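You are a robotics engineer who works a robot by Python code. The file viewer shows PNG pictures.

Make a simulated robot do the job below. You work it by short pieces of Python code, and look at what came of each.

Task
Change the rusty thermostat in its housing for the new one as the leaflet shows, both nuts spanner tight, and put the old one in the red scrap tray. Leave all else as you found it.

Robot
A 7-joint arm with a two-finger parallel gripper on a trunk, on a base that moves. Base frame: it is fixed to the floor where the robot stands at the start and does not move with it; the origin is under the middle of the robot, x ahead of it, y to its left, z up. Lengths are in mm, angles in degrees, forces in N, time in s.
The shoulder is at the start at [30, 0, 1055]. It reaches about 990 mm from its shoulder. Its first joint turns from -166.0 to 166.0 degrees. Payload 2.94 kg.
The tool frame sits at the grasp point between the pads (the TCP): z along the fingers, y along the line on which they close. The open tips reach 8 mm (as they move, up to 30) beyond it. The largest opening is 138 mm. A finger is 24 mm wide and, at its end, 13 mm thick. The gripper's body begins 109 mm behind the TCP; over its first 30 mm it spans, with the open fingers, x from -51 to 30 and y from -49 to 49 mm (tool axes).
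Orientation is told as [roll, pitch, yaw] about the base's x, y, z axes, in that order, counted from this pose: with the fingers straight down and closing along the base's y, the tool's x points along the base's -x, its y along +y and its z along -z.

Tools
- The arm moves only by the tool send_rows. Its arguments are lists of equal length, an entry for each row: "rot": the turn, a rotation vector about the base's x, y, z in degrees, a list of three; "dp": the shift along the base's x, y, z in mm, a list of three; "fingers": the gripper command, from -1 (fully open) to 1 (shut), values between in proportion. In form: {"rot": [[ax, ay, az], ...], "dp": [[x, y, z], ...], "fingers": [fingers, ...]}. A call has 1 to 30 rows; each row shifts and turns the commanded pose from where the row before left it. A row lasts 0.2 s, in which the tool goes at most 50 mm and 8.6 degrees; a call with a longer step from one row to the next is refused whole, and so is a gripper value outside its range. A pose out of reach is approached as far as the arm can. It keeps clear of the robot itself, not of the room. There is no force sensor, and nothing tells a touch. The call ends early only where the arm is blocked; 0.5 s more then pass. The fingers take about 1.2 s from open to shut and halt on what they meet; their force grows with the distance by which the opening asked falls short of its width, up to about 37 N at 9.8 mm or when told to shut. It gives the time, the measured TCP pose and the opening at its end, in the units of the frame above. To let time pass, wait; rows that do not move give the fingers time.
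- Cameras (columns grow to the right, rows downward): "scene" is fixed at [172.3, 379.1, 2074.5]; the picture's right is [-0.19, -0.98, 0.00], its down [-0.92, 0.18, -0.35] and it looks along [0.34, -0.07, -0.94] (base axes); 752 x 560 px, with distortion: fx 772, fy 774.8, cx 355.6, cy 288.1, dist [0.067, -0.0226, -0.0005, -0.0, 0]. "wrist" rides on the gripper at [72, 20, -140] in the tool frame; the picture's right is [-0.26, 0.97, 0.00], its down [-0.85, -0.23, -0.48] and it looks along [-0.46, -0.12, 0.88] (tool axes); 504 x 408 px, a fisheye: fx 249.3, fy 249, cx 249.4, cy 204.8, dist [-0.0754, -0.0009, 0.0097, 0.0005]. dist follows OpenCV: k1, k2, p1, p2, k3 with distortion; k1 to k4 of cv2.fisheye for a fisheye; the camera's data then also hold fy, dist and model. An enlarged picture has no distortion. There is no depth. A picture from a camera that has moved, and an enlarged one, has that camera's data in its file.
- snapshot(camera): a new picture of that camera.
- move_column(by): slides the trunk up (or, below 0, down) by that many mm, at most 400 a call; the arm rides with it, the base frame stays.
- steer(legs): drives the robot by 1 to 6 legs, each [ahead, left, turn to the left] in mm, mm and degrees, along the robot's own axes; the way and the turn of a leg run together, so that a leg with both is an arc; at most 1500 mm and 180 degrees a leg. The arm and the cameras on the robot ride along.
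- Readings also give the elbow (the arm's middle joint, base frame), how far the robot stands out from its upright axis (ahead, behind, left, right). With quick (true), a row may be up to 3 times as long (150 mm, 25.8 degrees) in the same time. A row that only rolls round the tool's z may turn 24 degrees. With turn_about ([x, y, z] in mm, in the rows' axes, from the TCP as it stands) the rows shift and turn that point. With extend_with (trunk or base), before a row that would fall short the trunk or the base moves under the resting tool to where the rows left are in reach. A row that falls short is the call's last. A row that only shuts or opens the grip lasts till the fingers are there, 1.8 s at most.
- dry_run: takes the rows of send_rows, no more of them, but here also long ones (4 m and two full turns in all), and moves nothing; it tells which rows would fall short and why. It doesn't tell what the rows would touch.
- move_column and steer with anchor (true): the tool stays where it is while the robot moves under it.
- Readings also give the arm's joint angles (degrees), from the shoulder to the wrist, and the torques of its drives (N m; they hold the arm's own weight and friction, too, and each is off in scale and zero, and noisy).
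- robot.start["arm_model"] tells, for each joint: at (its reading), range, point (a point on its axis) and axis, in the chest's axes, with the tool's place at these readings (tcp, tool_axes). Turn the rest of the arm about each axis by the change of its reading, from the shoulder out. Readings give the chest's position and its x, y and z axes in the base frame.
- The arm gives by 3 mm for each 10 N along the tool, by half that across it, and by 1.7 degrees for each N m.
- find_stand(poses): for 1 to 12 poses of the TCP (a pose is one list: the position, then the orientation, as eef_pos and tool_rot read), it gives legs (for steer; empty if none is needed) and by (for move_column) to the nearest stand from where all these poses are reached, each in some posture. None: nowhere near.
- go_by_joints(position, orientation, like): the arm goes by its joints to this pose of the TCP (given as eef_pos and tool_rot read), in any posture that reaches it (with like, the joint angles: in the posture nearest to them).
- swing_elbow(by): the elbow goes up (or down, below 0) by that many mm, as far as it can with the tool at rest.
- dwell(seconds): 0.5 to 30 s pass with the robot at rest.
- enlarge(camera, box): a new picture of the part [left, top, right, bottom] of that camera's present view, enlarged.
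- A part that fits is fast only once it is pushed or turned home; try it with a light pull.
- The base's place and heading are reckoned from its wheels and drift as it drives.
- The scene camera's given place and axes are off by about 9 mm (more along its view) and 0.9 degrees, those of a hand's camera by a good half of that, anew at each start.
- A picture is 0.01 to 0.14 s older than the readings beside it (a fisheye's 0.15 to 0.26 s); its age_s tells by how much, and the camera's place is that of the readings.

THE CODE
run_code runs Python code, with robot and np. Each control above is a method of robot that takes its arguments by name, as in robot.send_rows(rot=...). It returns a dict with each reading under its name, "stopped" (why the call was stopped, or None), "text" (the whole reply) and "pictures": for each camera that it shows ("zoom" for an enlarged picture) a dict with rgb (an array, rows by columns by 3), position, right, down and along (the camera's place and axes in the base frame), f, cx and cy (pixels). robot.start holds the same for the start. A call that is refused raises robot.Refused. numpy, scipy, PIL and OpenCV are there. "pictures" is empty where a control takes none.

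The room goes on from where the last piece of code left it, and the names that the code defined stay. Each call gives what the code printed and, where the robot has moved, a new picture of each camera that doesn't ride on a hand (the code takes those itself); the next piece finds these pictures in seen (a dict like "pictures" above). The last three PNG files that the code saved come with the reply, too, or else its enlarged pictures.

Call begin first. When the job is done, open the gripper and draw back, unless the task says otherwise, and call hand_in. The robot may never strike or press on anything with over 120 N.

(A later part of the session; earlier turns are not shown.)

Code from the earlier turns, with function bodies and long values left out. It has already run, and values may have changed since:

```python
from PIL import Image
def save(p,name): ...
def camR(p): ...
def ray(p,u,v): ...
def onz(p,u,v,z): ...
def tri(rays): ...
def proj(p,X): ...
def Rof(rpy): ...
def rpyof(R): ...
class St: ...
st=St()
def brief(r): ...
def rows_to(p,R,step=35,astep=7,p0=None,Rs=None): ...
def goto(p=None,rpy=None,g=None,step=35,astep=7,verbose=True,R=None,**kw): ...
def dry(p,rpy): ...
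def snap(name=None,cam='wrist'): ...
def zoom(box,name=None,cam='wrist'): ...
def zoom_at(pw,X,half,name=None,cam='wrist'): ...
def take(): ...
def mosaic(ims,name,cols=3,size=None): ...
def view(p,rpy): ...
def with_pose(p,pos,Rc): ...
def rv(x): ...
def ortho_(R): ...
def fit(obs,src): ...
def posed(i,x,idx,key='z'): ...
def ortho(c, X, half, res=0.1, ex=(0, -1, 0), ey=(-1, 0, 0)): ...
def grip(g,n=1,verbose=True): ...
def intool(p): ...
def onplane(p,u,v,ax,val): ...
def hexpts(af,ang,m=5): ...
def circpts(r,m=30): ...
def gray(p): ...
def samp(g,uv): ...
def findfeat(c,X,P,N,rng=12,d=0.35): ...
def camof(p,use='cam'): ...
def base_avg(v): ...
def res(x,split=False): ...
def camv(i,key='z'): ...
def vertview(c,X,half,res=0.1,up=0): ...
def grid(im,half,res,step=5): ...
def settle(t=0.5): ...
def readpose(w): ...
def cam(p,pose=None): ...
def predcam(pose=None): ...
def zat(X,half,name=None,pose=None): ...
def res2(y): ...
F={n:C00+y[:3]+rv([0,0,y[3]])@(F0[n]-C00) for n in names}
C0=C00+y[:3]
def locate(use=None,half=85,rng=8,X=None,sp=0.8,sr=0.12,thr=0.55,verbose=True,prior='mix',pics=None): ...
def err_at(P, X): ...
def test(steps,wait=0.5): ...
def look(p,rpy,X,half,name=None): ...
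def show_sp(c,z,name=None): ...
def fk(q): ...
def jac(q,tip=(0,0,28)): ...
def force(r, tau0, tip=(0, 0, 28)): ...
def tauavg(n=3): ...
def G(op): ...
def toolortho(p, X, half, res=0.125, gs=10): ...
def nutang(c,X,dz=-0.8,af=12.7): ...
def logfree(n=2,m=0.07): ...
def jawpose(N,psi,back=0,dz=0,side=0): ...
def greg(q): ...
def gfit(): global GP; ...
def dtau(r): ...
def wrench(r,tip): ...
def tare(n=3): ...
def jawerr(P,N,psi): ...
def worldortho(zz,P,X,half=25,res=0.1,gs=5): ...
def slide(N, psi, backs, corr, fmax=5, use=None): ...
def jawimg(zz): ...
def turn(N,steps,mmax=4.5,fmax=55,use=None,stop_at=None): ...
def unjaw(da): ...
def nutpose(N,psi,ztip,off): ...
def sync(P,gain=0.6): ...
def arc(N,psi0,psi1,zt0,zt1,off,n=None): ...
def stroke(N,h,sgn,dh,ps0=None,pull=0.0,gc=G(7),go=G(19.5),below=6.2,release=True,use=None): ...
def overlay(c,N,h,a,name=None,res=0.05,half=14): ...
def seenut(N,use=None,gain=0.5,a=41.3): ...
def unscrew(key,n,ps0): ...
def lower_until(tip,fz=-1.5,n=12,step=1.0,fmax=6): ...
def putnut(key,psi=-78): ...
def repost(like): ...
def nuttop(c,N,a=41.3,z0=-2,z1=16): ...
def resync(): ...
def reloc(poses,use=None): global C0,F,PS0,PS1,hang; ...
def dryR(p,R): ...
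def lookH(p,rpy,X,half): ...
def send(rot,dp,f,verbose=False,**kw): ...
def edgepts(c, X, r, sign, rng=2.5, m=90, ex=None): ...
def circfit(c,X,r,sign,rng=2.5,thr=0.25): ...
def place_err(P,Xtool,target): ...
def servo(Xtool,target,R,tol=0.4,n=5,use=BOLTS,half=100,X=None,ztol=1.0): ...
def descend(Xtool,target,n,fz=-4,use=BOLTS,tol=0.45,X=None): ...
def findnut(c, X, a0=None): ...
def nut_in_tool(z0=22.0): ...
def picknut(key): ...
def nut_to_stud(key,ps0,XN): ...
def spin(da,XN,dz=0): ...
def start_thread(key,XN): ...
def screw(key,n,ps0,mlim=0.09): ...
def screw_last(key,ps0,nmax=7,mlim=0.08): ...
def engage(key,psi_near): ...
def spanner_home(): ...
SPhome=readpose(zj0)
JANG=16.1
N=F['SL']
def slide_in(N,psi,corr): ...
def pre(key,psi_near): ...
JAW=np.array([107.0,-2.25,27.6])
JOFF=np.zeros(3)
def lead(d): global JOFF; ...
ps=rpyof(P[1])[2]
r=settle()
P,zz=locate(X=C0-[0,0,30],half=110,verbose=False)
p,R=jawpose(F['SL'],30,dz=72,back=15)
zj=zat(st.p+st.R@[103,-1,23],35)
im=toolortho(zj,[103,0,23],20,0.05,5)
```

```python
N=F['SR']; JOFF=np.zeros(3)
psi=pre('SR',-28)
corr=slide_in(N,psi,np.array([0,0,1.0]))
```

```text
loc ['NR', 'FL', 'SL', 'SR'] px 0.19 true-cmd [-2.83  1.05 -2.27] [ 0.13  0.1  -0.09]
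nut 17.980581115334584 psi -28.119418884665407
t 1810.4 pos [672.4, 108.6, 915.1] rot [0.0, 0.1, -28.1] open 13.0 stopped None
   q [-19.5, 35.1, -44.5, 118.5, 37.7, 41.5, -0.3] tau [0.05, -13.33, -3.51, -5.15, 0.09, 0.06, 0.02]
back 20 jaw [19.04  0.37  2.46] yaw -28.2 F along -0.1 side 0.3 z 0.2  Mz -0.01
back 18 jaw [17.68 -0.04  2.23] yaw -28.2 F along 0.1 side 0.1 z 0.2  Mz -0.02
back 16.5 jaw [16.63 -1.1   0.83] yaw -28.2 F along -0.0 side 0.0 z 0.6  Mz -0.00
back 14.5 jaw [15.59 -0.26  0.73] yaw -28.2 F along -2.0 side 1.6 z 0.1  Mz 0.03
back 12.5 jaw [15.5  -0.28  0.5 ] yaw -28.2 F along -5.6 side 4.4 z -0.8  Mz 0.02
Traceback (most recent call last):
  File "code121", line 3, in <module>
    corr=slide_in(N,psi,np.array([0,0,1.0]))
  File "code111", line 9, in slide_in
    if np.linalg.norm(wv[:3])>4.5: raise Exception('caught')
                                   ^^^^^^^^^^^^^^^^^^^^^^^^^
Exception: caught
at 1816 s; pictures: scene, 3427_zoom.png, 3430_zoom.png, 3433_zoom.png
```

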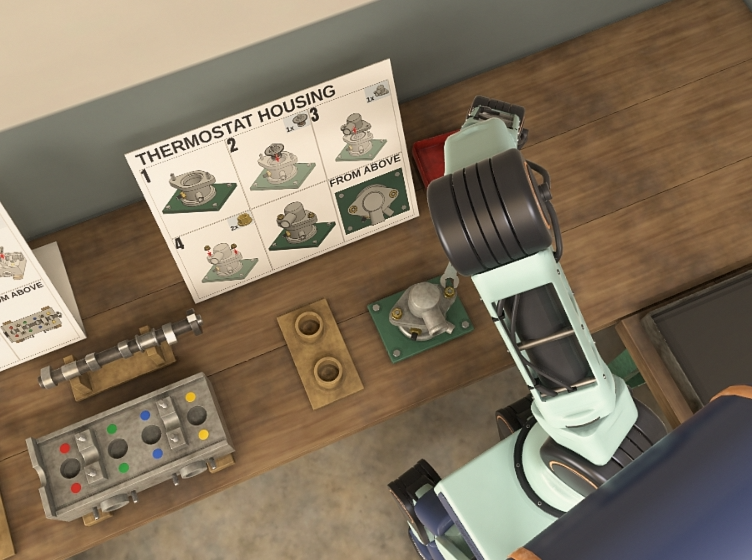

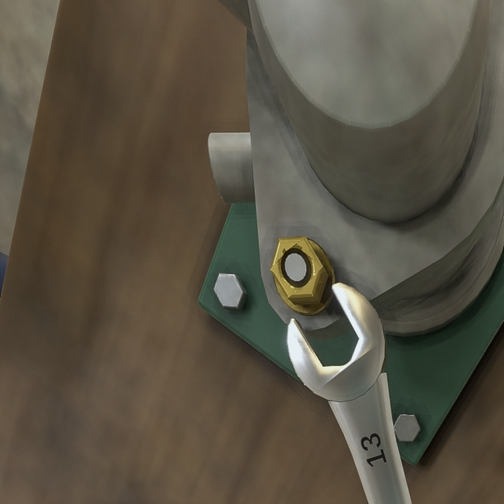

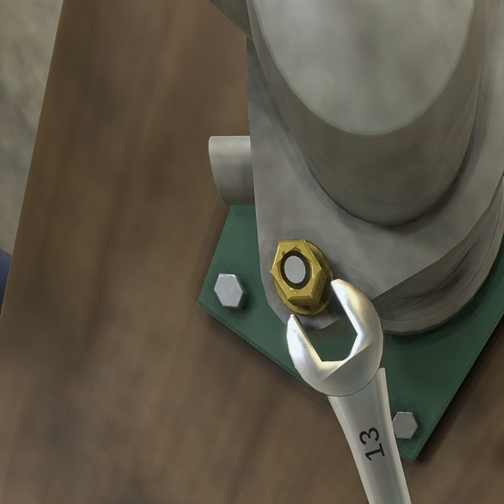

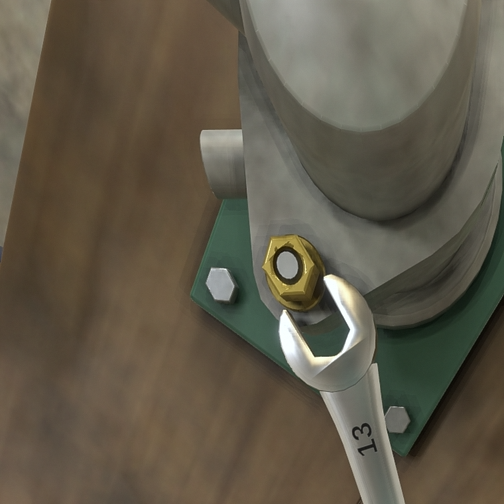

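```python
a=np.radians(psi+JANG); u=np.array([np.cos(a),np.sin(a),0]); v=np.array([-u[1],u[0],0])
goto(st.p+u*6,step=3,verbose=False); goto(st.p+[0,0,1.6],verbose=False); r=settle(); print(wrench(r,JAW))
# present correction
p0,_=jawpose(N,psi); d=st.p-p0; corr=np.array([d@u-18.5,d@v,d[2]]); print(corr)
P,zz=slide(N,psi,[18.5],corr,fmax=3.5)
Image.fromarray(worldortho(zat(N,35),P,N-[0,0,1],25,0.07)).save('a.png')
```

```text
[-0.03  0.33  0.15 -0.13 -0.04  0.02]
[0.69 0.59 1.27]
back 18.5 jaw [18.63  1.08  1.77] yaw -28.2 F along -0.1 side 0.0 z 0.1  Mz 0.00
at 1818 s; pictures: scene, a.png
```

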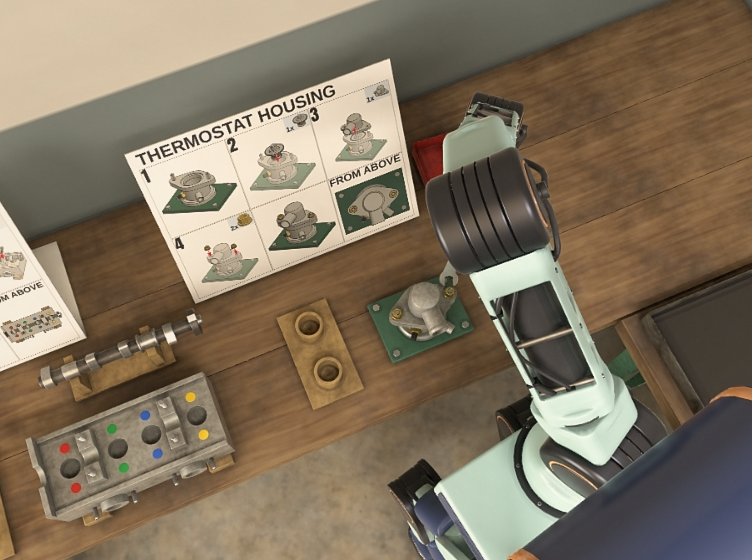

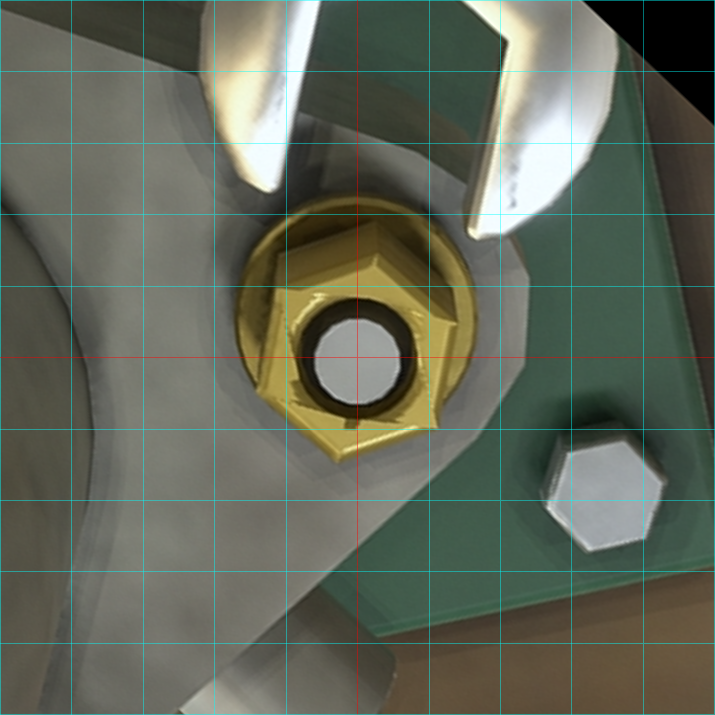

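```python
corr[1]-=0.6
for b in (16.5,14.5,12.5,10,8,6,4,2.5,1,0,-1,-2):
    P,zz=slide(N,psi,[b],corr,fmax=3.5); e=jawerr(P,N,psi); wv=wrench(st.last,JAW)
    if np.linalg.norm(wv[:2])>2.3 and e[0]<0.7: break
    if np.linalg.norm(wv[:3])>4.5: print('caught'); break
    if b>11: corr[1]-=0.5*e[1]
    if b in (8,6) and e[2]>1.2: corr[2]-=0.4
Image.fromarray(worldortho(zat(N,35),P,N-[0,0,1],20,0.05)).save('a.png')
```

```text
back 16.5 jaw [16.08  0.45  2.24] yaw -28.2 F along -0.2 side 0.0 z 0.1  Mz -0.01
back 14.5 jaw [14.02 -0.65  1.99] yaw -28.2 F along 0.1 side 0.1 z -0.3  Mz -0.00
back 12.5 jaw [12.91  0.25  2.18] yaw -28.2 F along -0.3 side 0.7 z 0.3  Mz 0.06
back 10 jaw [10.    0.28  3.14] yaw -28.1 F along 0.2 side -0.0 z 0.2  Mz -0.02
back 8 jaw [7.57 0.19 2.68] yaw -28.1 F along 0.1 side 0.0 z 0.0  Mz 0.02
back 6 jaw [6.06 0.24 2.1 ] yaw -28.0 F along -0.8 side 2.0 z 0.0  Mz 0.00
back 4 jaw [3.26 0.29 1.82] yaw -28.0 F along 0.5 side 0.4 z 0.7  Mz -0.03
back 2.5 jaw [2.48 0.28 1.51] yaw -28.1 F along 0.1 side 0.4 z 0.4  Mz -0.02
back 1 jaw [0.54 0.29 1.38] yaw -28.1 F along 0.4 side 0.2 z -0.0  Mz 0.02
back 0 jaw [-0.09  0.3   1.86] yaw -28.2 F along -0.7 side 0.4 z -0.1  Mz -0.02
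back -1 jaw [-0.11  0.28  1.91] yaw -28.2 F along -2.5 side 1.3 z -0.3  Mz -0.02
at 1829 s; pictures: scene, a.png
```

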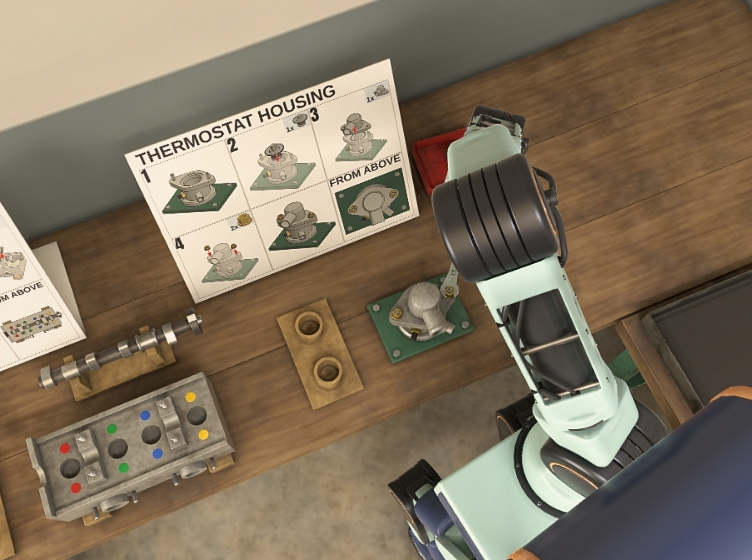

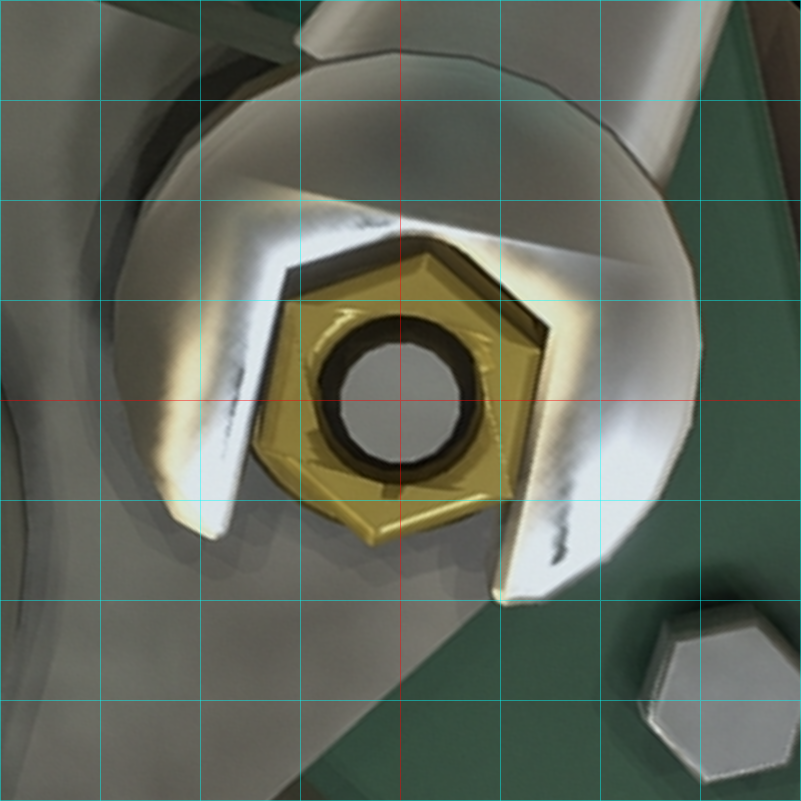

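```python
goto(st.p-[0,0,0.8],verbose=False)
turn(N,[-3]); lead(1.5); turn(N,[-4]*4,mmax=1.7); lead(2); turn(N,[-4]*3,mmax=1.7)
```

```text
cmd -31.1 tool -30.4 nut 18.9 jaw [0.01 0.55 0.75] F along -6.4 side -0.9 z -0.1  Mz -0.68 (first -0.77) open 13.0
cmd -35.1 tool -34.8 nut 14.4 jaw [-0.04  0.52  0.67] F along -7.7 side -3.2 z 0.1  Mz -0.85 (first -0.95) open 13.0
cmd -39.1 tool -38.5 nut 10.5 jaw [0.01 0.67 0.73] F along -6.1 side -2.6 z 0.4  Mz -0.85 (first -0.89) open 13.0
cmd -43.1 tool -42.7 nut 6.4 jaw [0.04 0.69 0.9 ] F along -6.3 side -3.9 z 0.7  Mz -0.86 (first -0.96) open 13.0
cmd -47.1 tool -46.7 nut 2.5 jaw [0.03 0.72 0.59] F along -6.4 side -4.1 z 0.7  Mz -0.95 (first -0.99) open 13.0
cmd -51.1 tool -51.1 nut 57.8 jaw [-0.02  0.47  0.57] F along -10.0 side -4.3 z -0.6  Mz -0.89 (first -1.04) open 13.0
cmd -55.1 tool -54.8 nut 54.2 jaw [-0.06  0.36  0.77] F along -7.6 side -5.7 z 1.0  Mz -1.02 (first -1.02) open 13.0
cmd -59.1 tool -58.9 nut 50.3 jaw [-0.06  0.31  0.68] F along -8.9 side -6.5 z -1.9  Mz -1.02 (first -1.12) open 13.0
at 1840 s; pictures: scene, a.png
```

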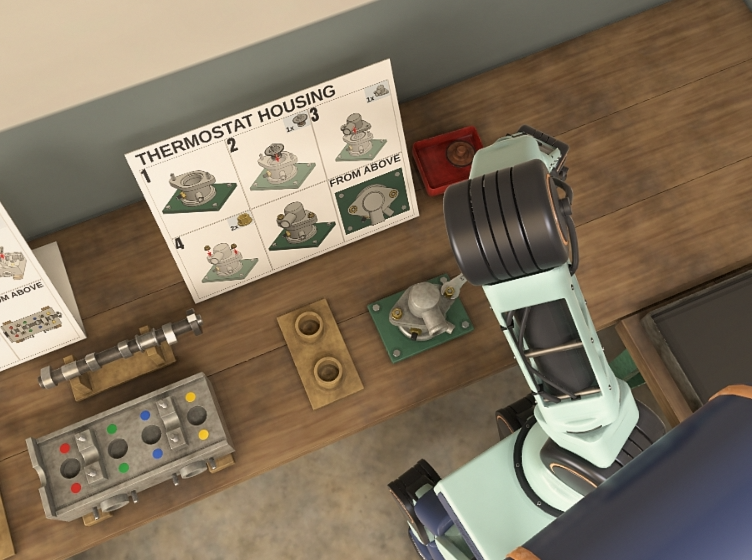

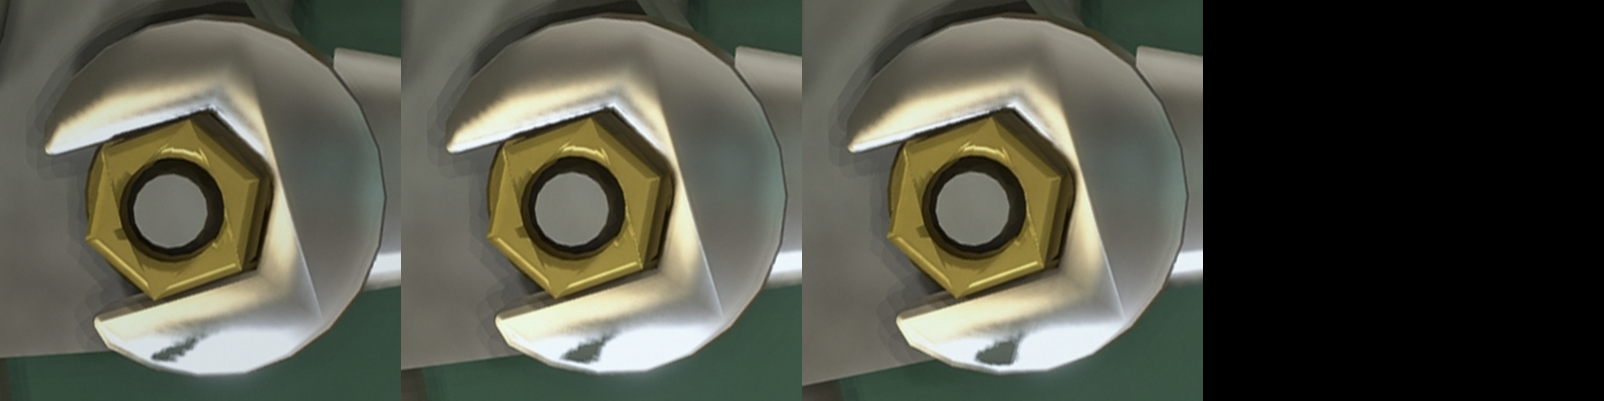

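```python
turn(N,[-4,-4,-3,-2,-2,-1.5,-1.5,-1.5,-1.5,-1.5],mmax=1.7)
```

```text
cmd -63.1 tool -63.0 nut 46.2 jaw [-0.08  0.31  0.72] F along -7.4 side -8.2 z 0.7  Mz -1.14 (first -1.18) open 13.0
cmd -67.1 tool -66.8 nut 42.3 jaw [-0.05  0.3   0.96] F along -8.1 side -8.6 z 1.8  Mz -1.20 (first -1.19) open 13.0
cmd -70.1 tool -70.1 nut 39.0 jaw [-0.05  0.25  1.14] F along -7.9 side -8.5 z 1.5  Mz -1.19 (first -1.36) open 13.0
cmd -72.1 tool -71.8 nut 37.4 jaw [-0.04  0.28  1.12] F along -8.5 side -8.0 z 1.3  Mz -1.21 (first -1.31) open 13.0
cmd -74.1 tool -73.7 nut 35.5 jaw [-0.13  0.25  0.71] F along -6.7 side -9.6 z 1.8  Mz -1.24 (first -1.40) open 13.0
cmd -75.6 tool -75.4 nut 33.5 jaw [-0.13  0.2   0.8 ] F along -6.8 side -9.8 z 1.7  Mz -1.16 (first -1.28) open 13.0
cmd -77.1 tool -77.0 nut 31.9 jaw [-0.15  0.16  0.65] F along -6.8 side -10.9 z 0.2  Mz -1.22 (first -1.32) open 13.0
cmd -78.6 tool -78.0 nut 30.9 jaw [-0.08  0.25  1.  ] F along -6.9 side -12.1 z -0.8  Mz -1.62 (first -1.62) open 13.0
cmd -80.1 tool -78.8 nut 30.6 jaw [0.1  1.18 0.95] F along -9.8 side -16.1 z 4.6  Mz -2.49 (first -2.57) open 13.0
at 1850 s; pictures: scene, a.png
```

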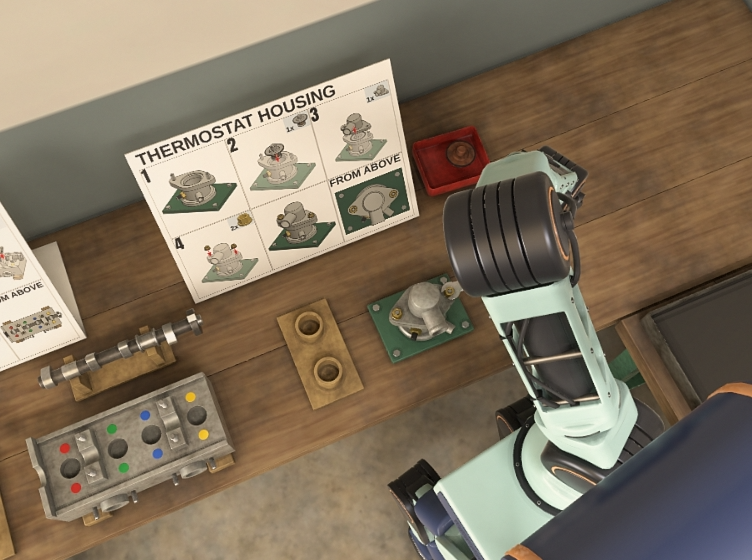

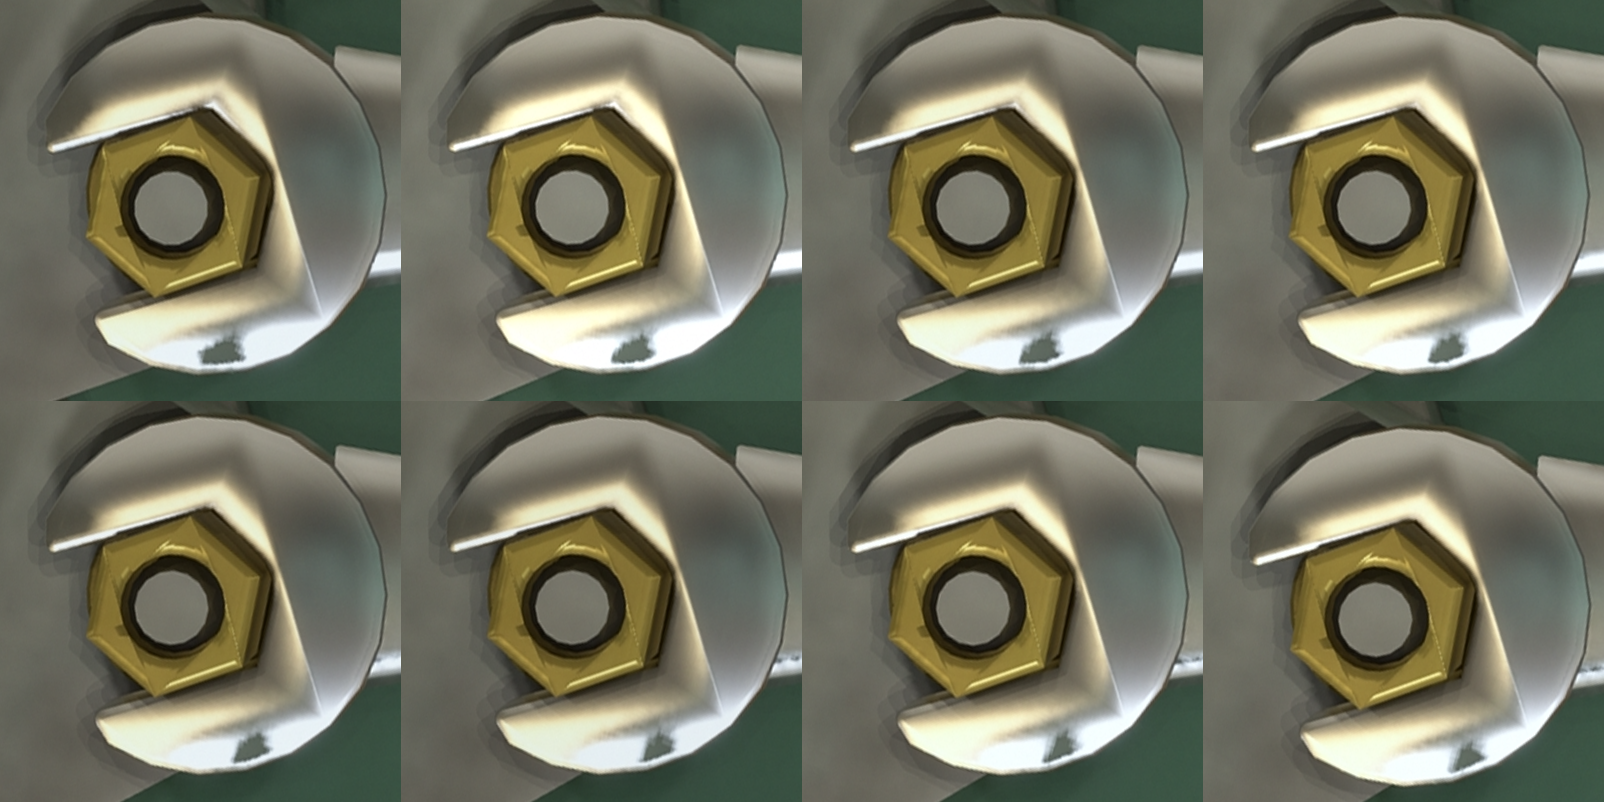

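```python
turn(N,[2.0],mmax=5)
lead(-2); r=settle(); print(wrench(r,JAW+JOFF))
lead(-1.5); r=settle(); print(wrench(r,JAW+JOFF), JOFF)
P,zz=locate(X=N-[0,0,20],half=75,verbose=False,prior='read',sr=0.25); ps=rpyof(P[1])[2]
print(rpyof(st.R),ps,jawerr(P,N,ps), nutang(cam(zat(N,30,'a.png',pose=P),P),N))
```

```text
cmd -78.1 tool -78.3 nut 30.7 jaw [-0.06  0.5   1.07] F along -6.1 side -8.9 z 1.1  Mz -1.12 (first -1.12) open 13.0
[-7.33  2.15  0.72 -0.17  0.01 -0.8 ]
[-3.08  2.53 -0.21 -0.14  0.09 -0.46] [0. 0. 0.]
[ -0.     0.   -78.12] -78.06202794166151 [-0.02  0.47  1.  ] 30.918563366596405
at 1853 s; pictures: scene, a.png
```

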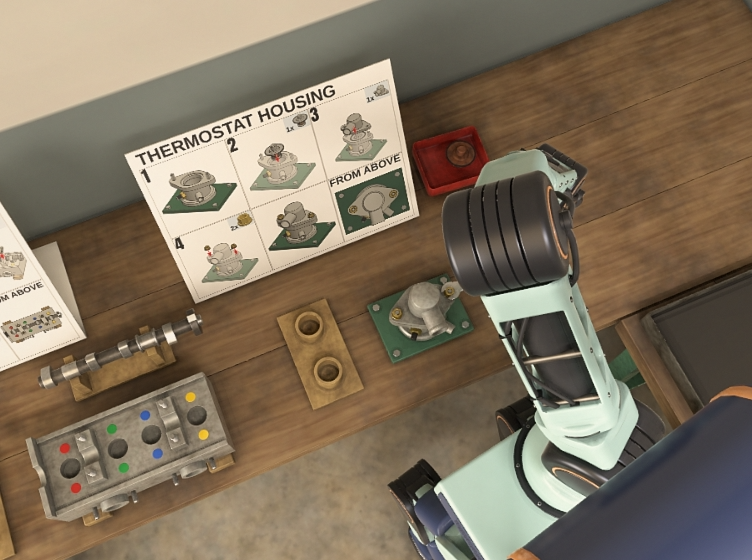

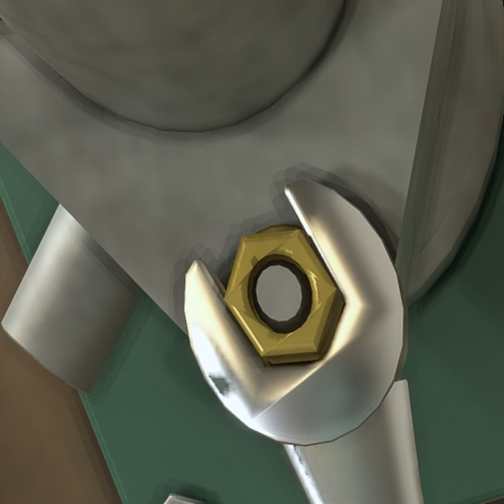

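```python
unjaw(2.8); r=settle(); brief(r)
goto(st.p+[0,0,15],verbose=False); settle()
P,zz=locate(X=C0-[0,0,30],half=110,verbose=False)
ims=[]
for k in ('SR','SL'):
    z2=zat(F[k],30,pose=P); print(k,nutang(cam(z2,P),F[k],dz=-0.6)); ims.append(np.asarray(z2['rgb']))
ims.append(np.asarray(zz['rgb']))
mosaic(ims,'a.png',3)
```

```text
out 4 [-0.8   0.29  0.07 -0.25 -0.01 -0.01]
out 4 [-1.85 -0.43 -0.54 -0.1  -0.02 -0.03]
out 6 [-1.83  0.11  0.05 -0.22  0.   -0.02]
out 8 [-0.3   0.17  1.02 -0.13 -0.04 -0.05]
t 1860.6 pos [595.7, 40.0, 970.9] rot [-0.4, -0.1, -75.4] open 13.0 stopped None
   q [-33.0, 25.8, -69.5, 130.9, 34.6, 45.3, 35.8] tau [-0.01, -8.09, -3.29, -5.58, 0.13, -0.01, 0.02]
SR 29.659418407247546
SL 48.784086879940595
at 1862 s; pictures: scene, a.png
```

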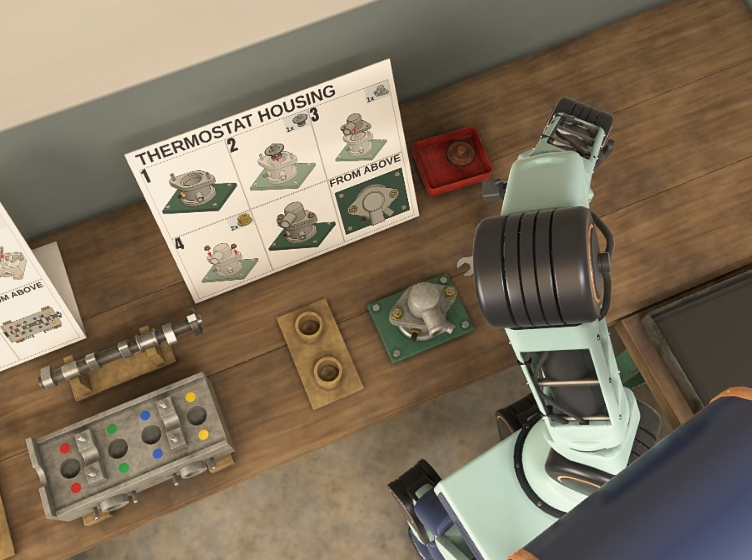

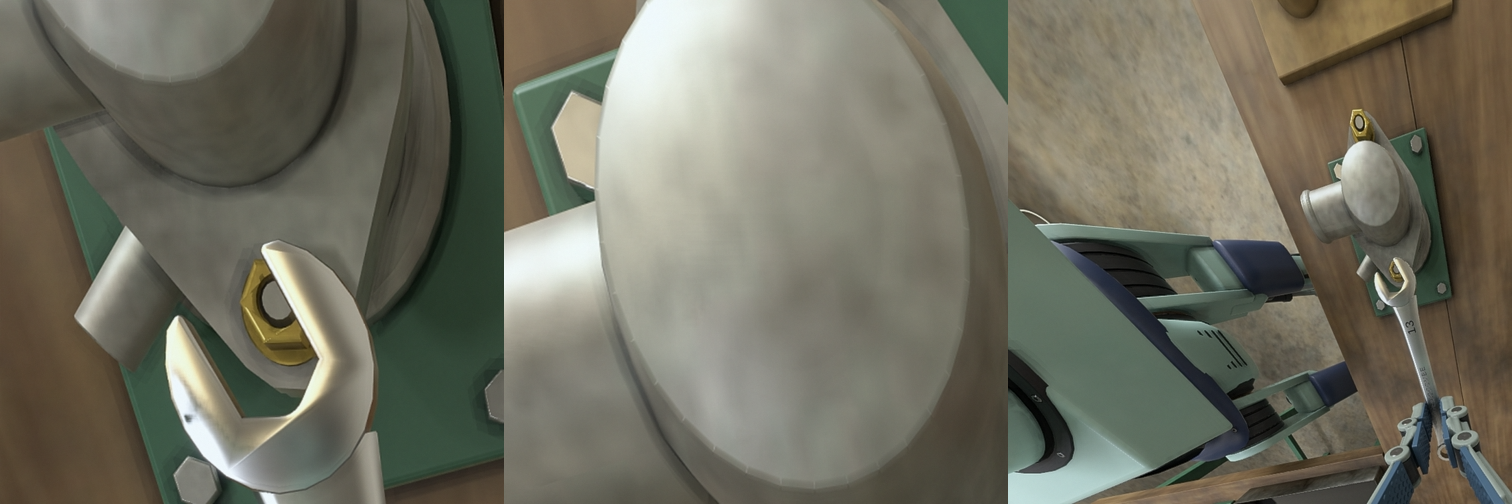

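```python
goto([680,70,1000],[0,0,15]); settle()
print(SPhome[0],rpyof(SPhome[1]))
zs=spanner_home()
```

```text
t 1864.6 pos [678.0, 70.3, 999.0] rot [-0.2, 0.1, 15.2] open 13.0 stopped None
   q [-15.0, 23.6, -44.4, 114.5, 21.0, 50.1, -34.9] tau [0.22, -12.46, -2.37, -6.48, -0.02, 0.03, 0.05]
[907.01 -56.16 830.62] [-0.07  0.13 14.99]
  z cmd 834.6 read 833.0 [-0.2   0.11  0.44]
  z cmd 833.6 read 832.7 [-0.01  0.11  0.45]
  z cmd 832.6 read 832.4 [-0.24 -0.07 -0.72]
g 0.5942028985507246 open 27.9 t 1874.4
at 1876 s; pictures: scene, a.png
```

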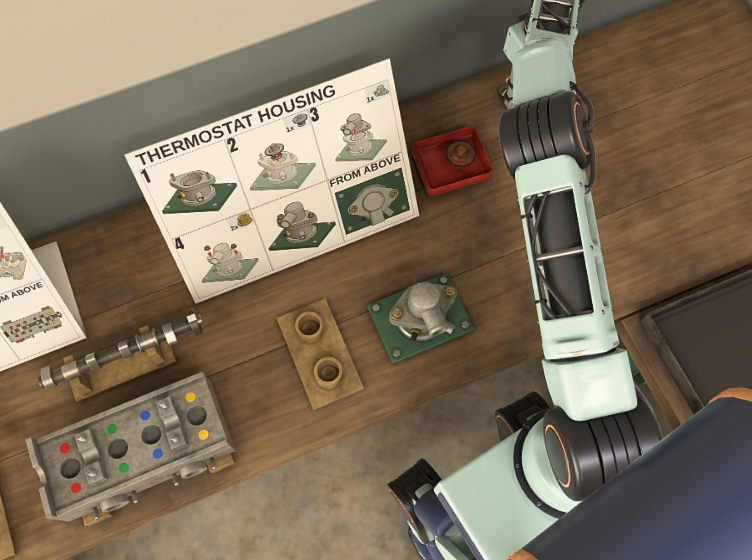

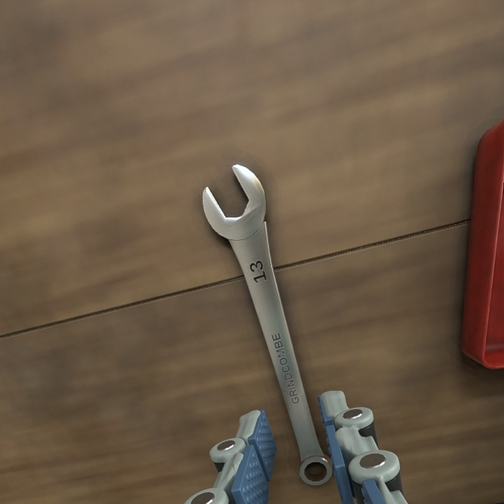

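```python
goto(st.p+[0,0,60],step=20,verbose=False)
goto([840,-30,990],verbose=False)
goto([630,210,1010],[0,0,12]); settle()
P,zz=locate(X=C0-[0,0,30],half=110,verbose=True)
ims=[]
for k in ('SL','SR'):
    z2=zat(F[k],30,pose=P); print(k,nutang(cam(z2,P),F[k],dz=-0.6)); ims.append(np.asarray(z2['rgb']))
ims.append(np.asarray(zz['rgb']))
mosaic(ims,'a.png',3)
```

```text
t 1880.5 pos [631.3, 210.1, 1006.9] rot [0.0, -0.1, 12.1] open 27.9 stopped None
   q [-37.0, 18.3, -44.7, 119.3, 17.0, 48.5, -8.6] tau [0.07, -9.91, -1.48, -6.78, 0.16, 0.09, 0.01]
loc ['NL', 'SL', 'SR'] px 0.17 true-cmd [ 1.4  -0.86 -1.61] [ 0.04 -0.1   0.1 ]
SL 31.52314167676834
SR 30.9580773710312
at 1881 s; pictures: scene, a.png
```

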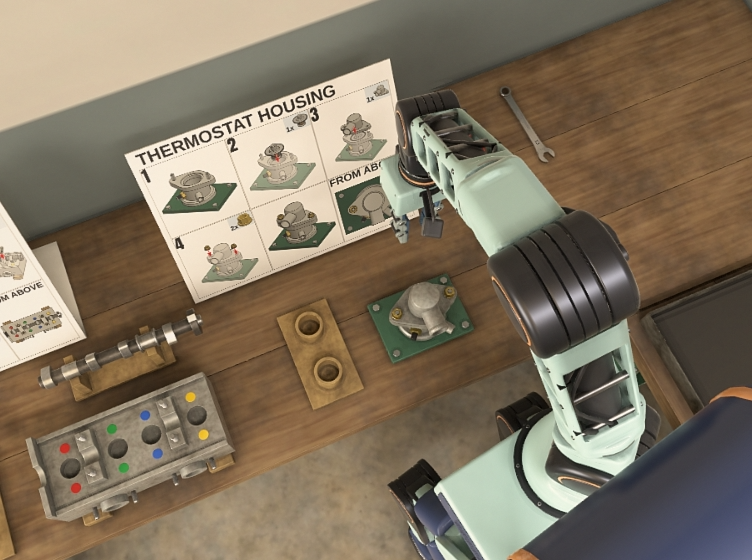

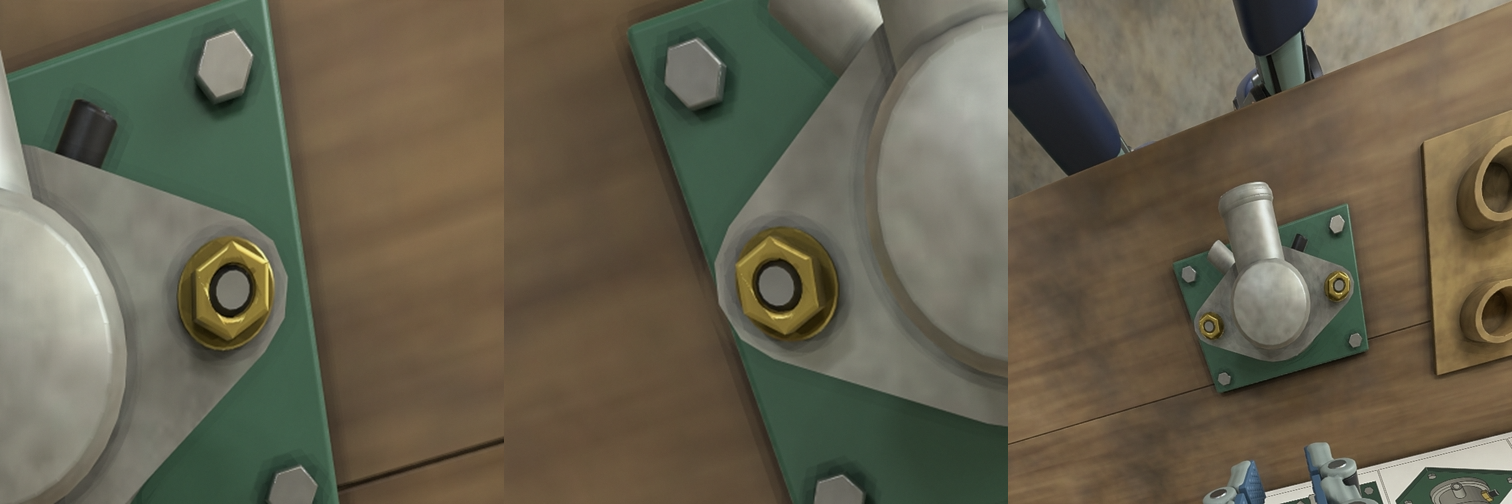

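```python
goto([600,100,1080],[0,0,10]); grip(-1,2); goto([580,-60,1100],[0,0,0]); r=settle(); brief(r)
s=robot.snapshot(camera='scene')['pictures']['scene']
s0=robot.start['pictures']['scene'] if 'pictures' in robot.start else robot.start['scene']
Image.fromarray(np.hstack([np.asarray(s0['rgb']),np.asarray(s['rgb'])]).astype(np.uint8)).save('a.png')
z1=robot.enlarge(camera='scene',box=[350,250,490,380])['pictures']['zoom']
z2=robot.enlarge(camera='scene',box=[400,100,520,210])['pictures']['zoom']
z3=robot.enlarge(camera='scene',box=[120,50,430,310])['pictures']['zoom']
Image.fromarray(np.asarray(z3['rgb']).astype(np.uint8)).save('c.png')
h=min(z1['rgb'].shape[0],z2['rgb'].shape[0])
Image.fromarray(np.hstack([np.asarray(z1['rgb'])[:h],np.asarray(z2['rgb'])[:h]]).astype(np.uint8)).save('b.png')
```

```text
t 1882.2 pos [599.5, 98.9, 1080.4] rot [-0.1, 0.0, 10.5] open 27.9 stopped None
   q [-35.0, -0.5, -52.7, 122.7, -0.5, 57.6, -6.9] tau [-0.36, -5.06, 0.38, -7.89, 0.16, 0.13, 0.06]
g -1 open 137.7 t 1883.5
t 1885.2 pos [581.3, -59.8, 1095.9] rot [0.0, 0.0, 0.2] open 137.7 stopped None
   q [-20.9, 0.1, -65.0, 119.4, 0.0, 60.6, -23.3] tau [0.41, -4.24, -0.08, -7.48, -0.01, 0.09, 0.02]
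t 1885.7 pos [580.1, -59.1, 1097.3] rot [-0.1, 0.0, 0.2] open 137.7 stopped None
   q [-20.9, -0.1, -65.0, 119.5, -0.1, 60.6, -23.2] tau [-0.2, -3.57, 0.23, -7.64, 0.07, 0.03, 0.06]
at 1886 s; pictures: scene, a.png, c.png, b.png
```

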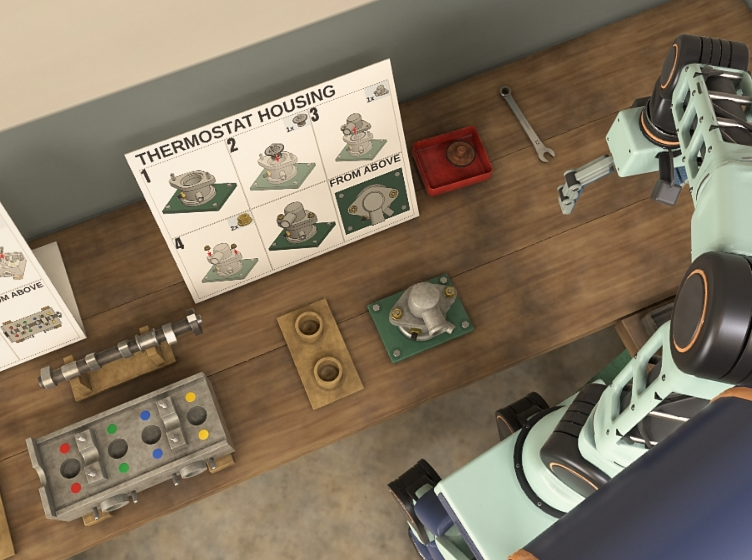

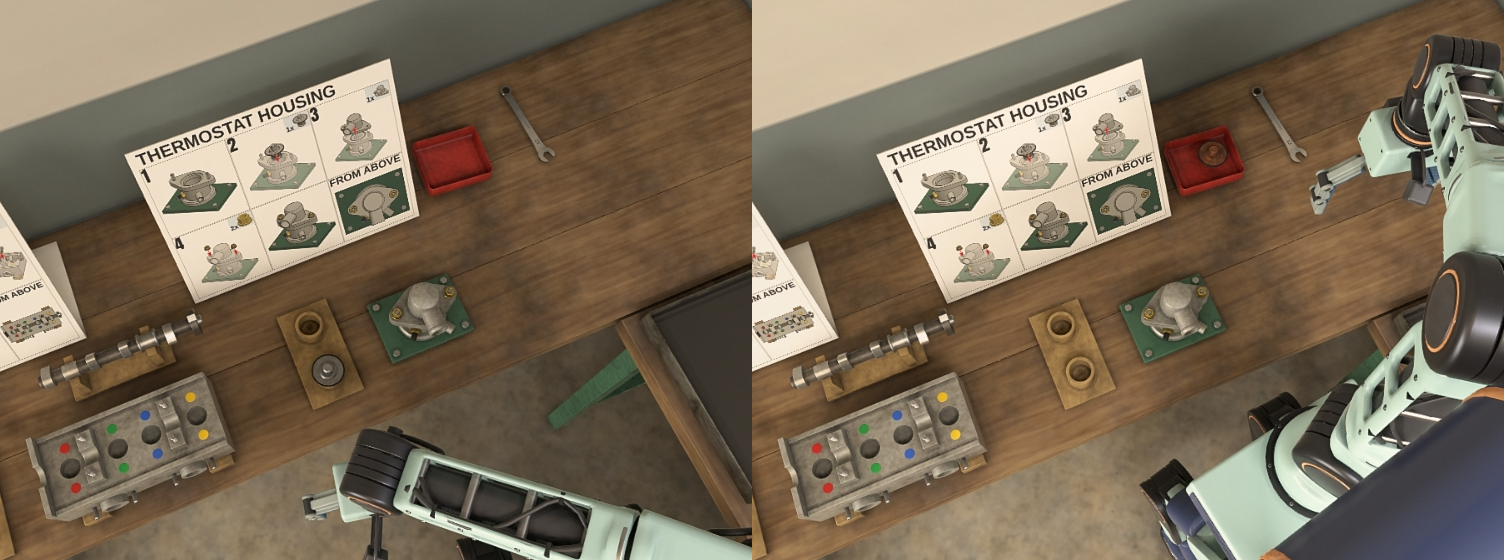

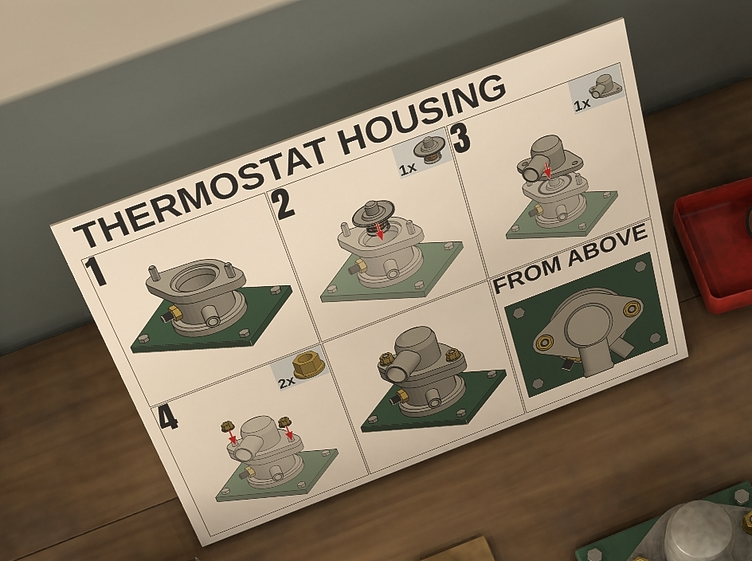

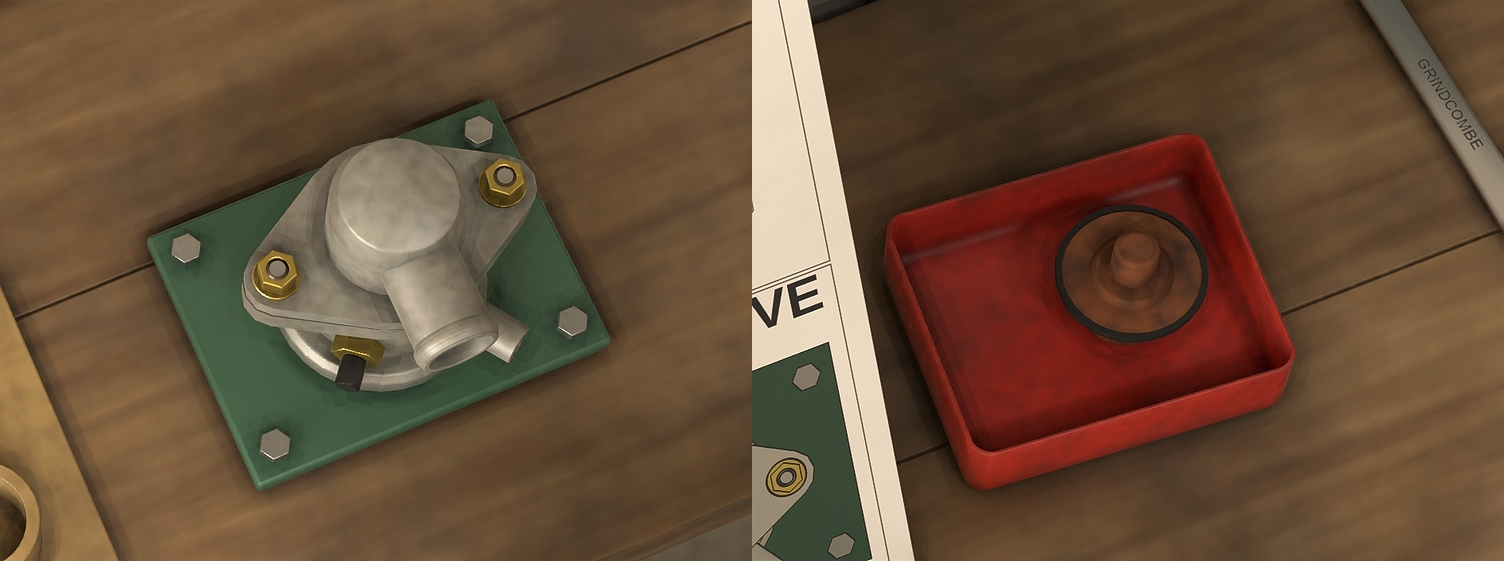

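Request:
hand_in()

```text
Handed in.
```

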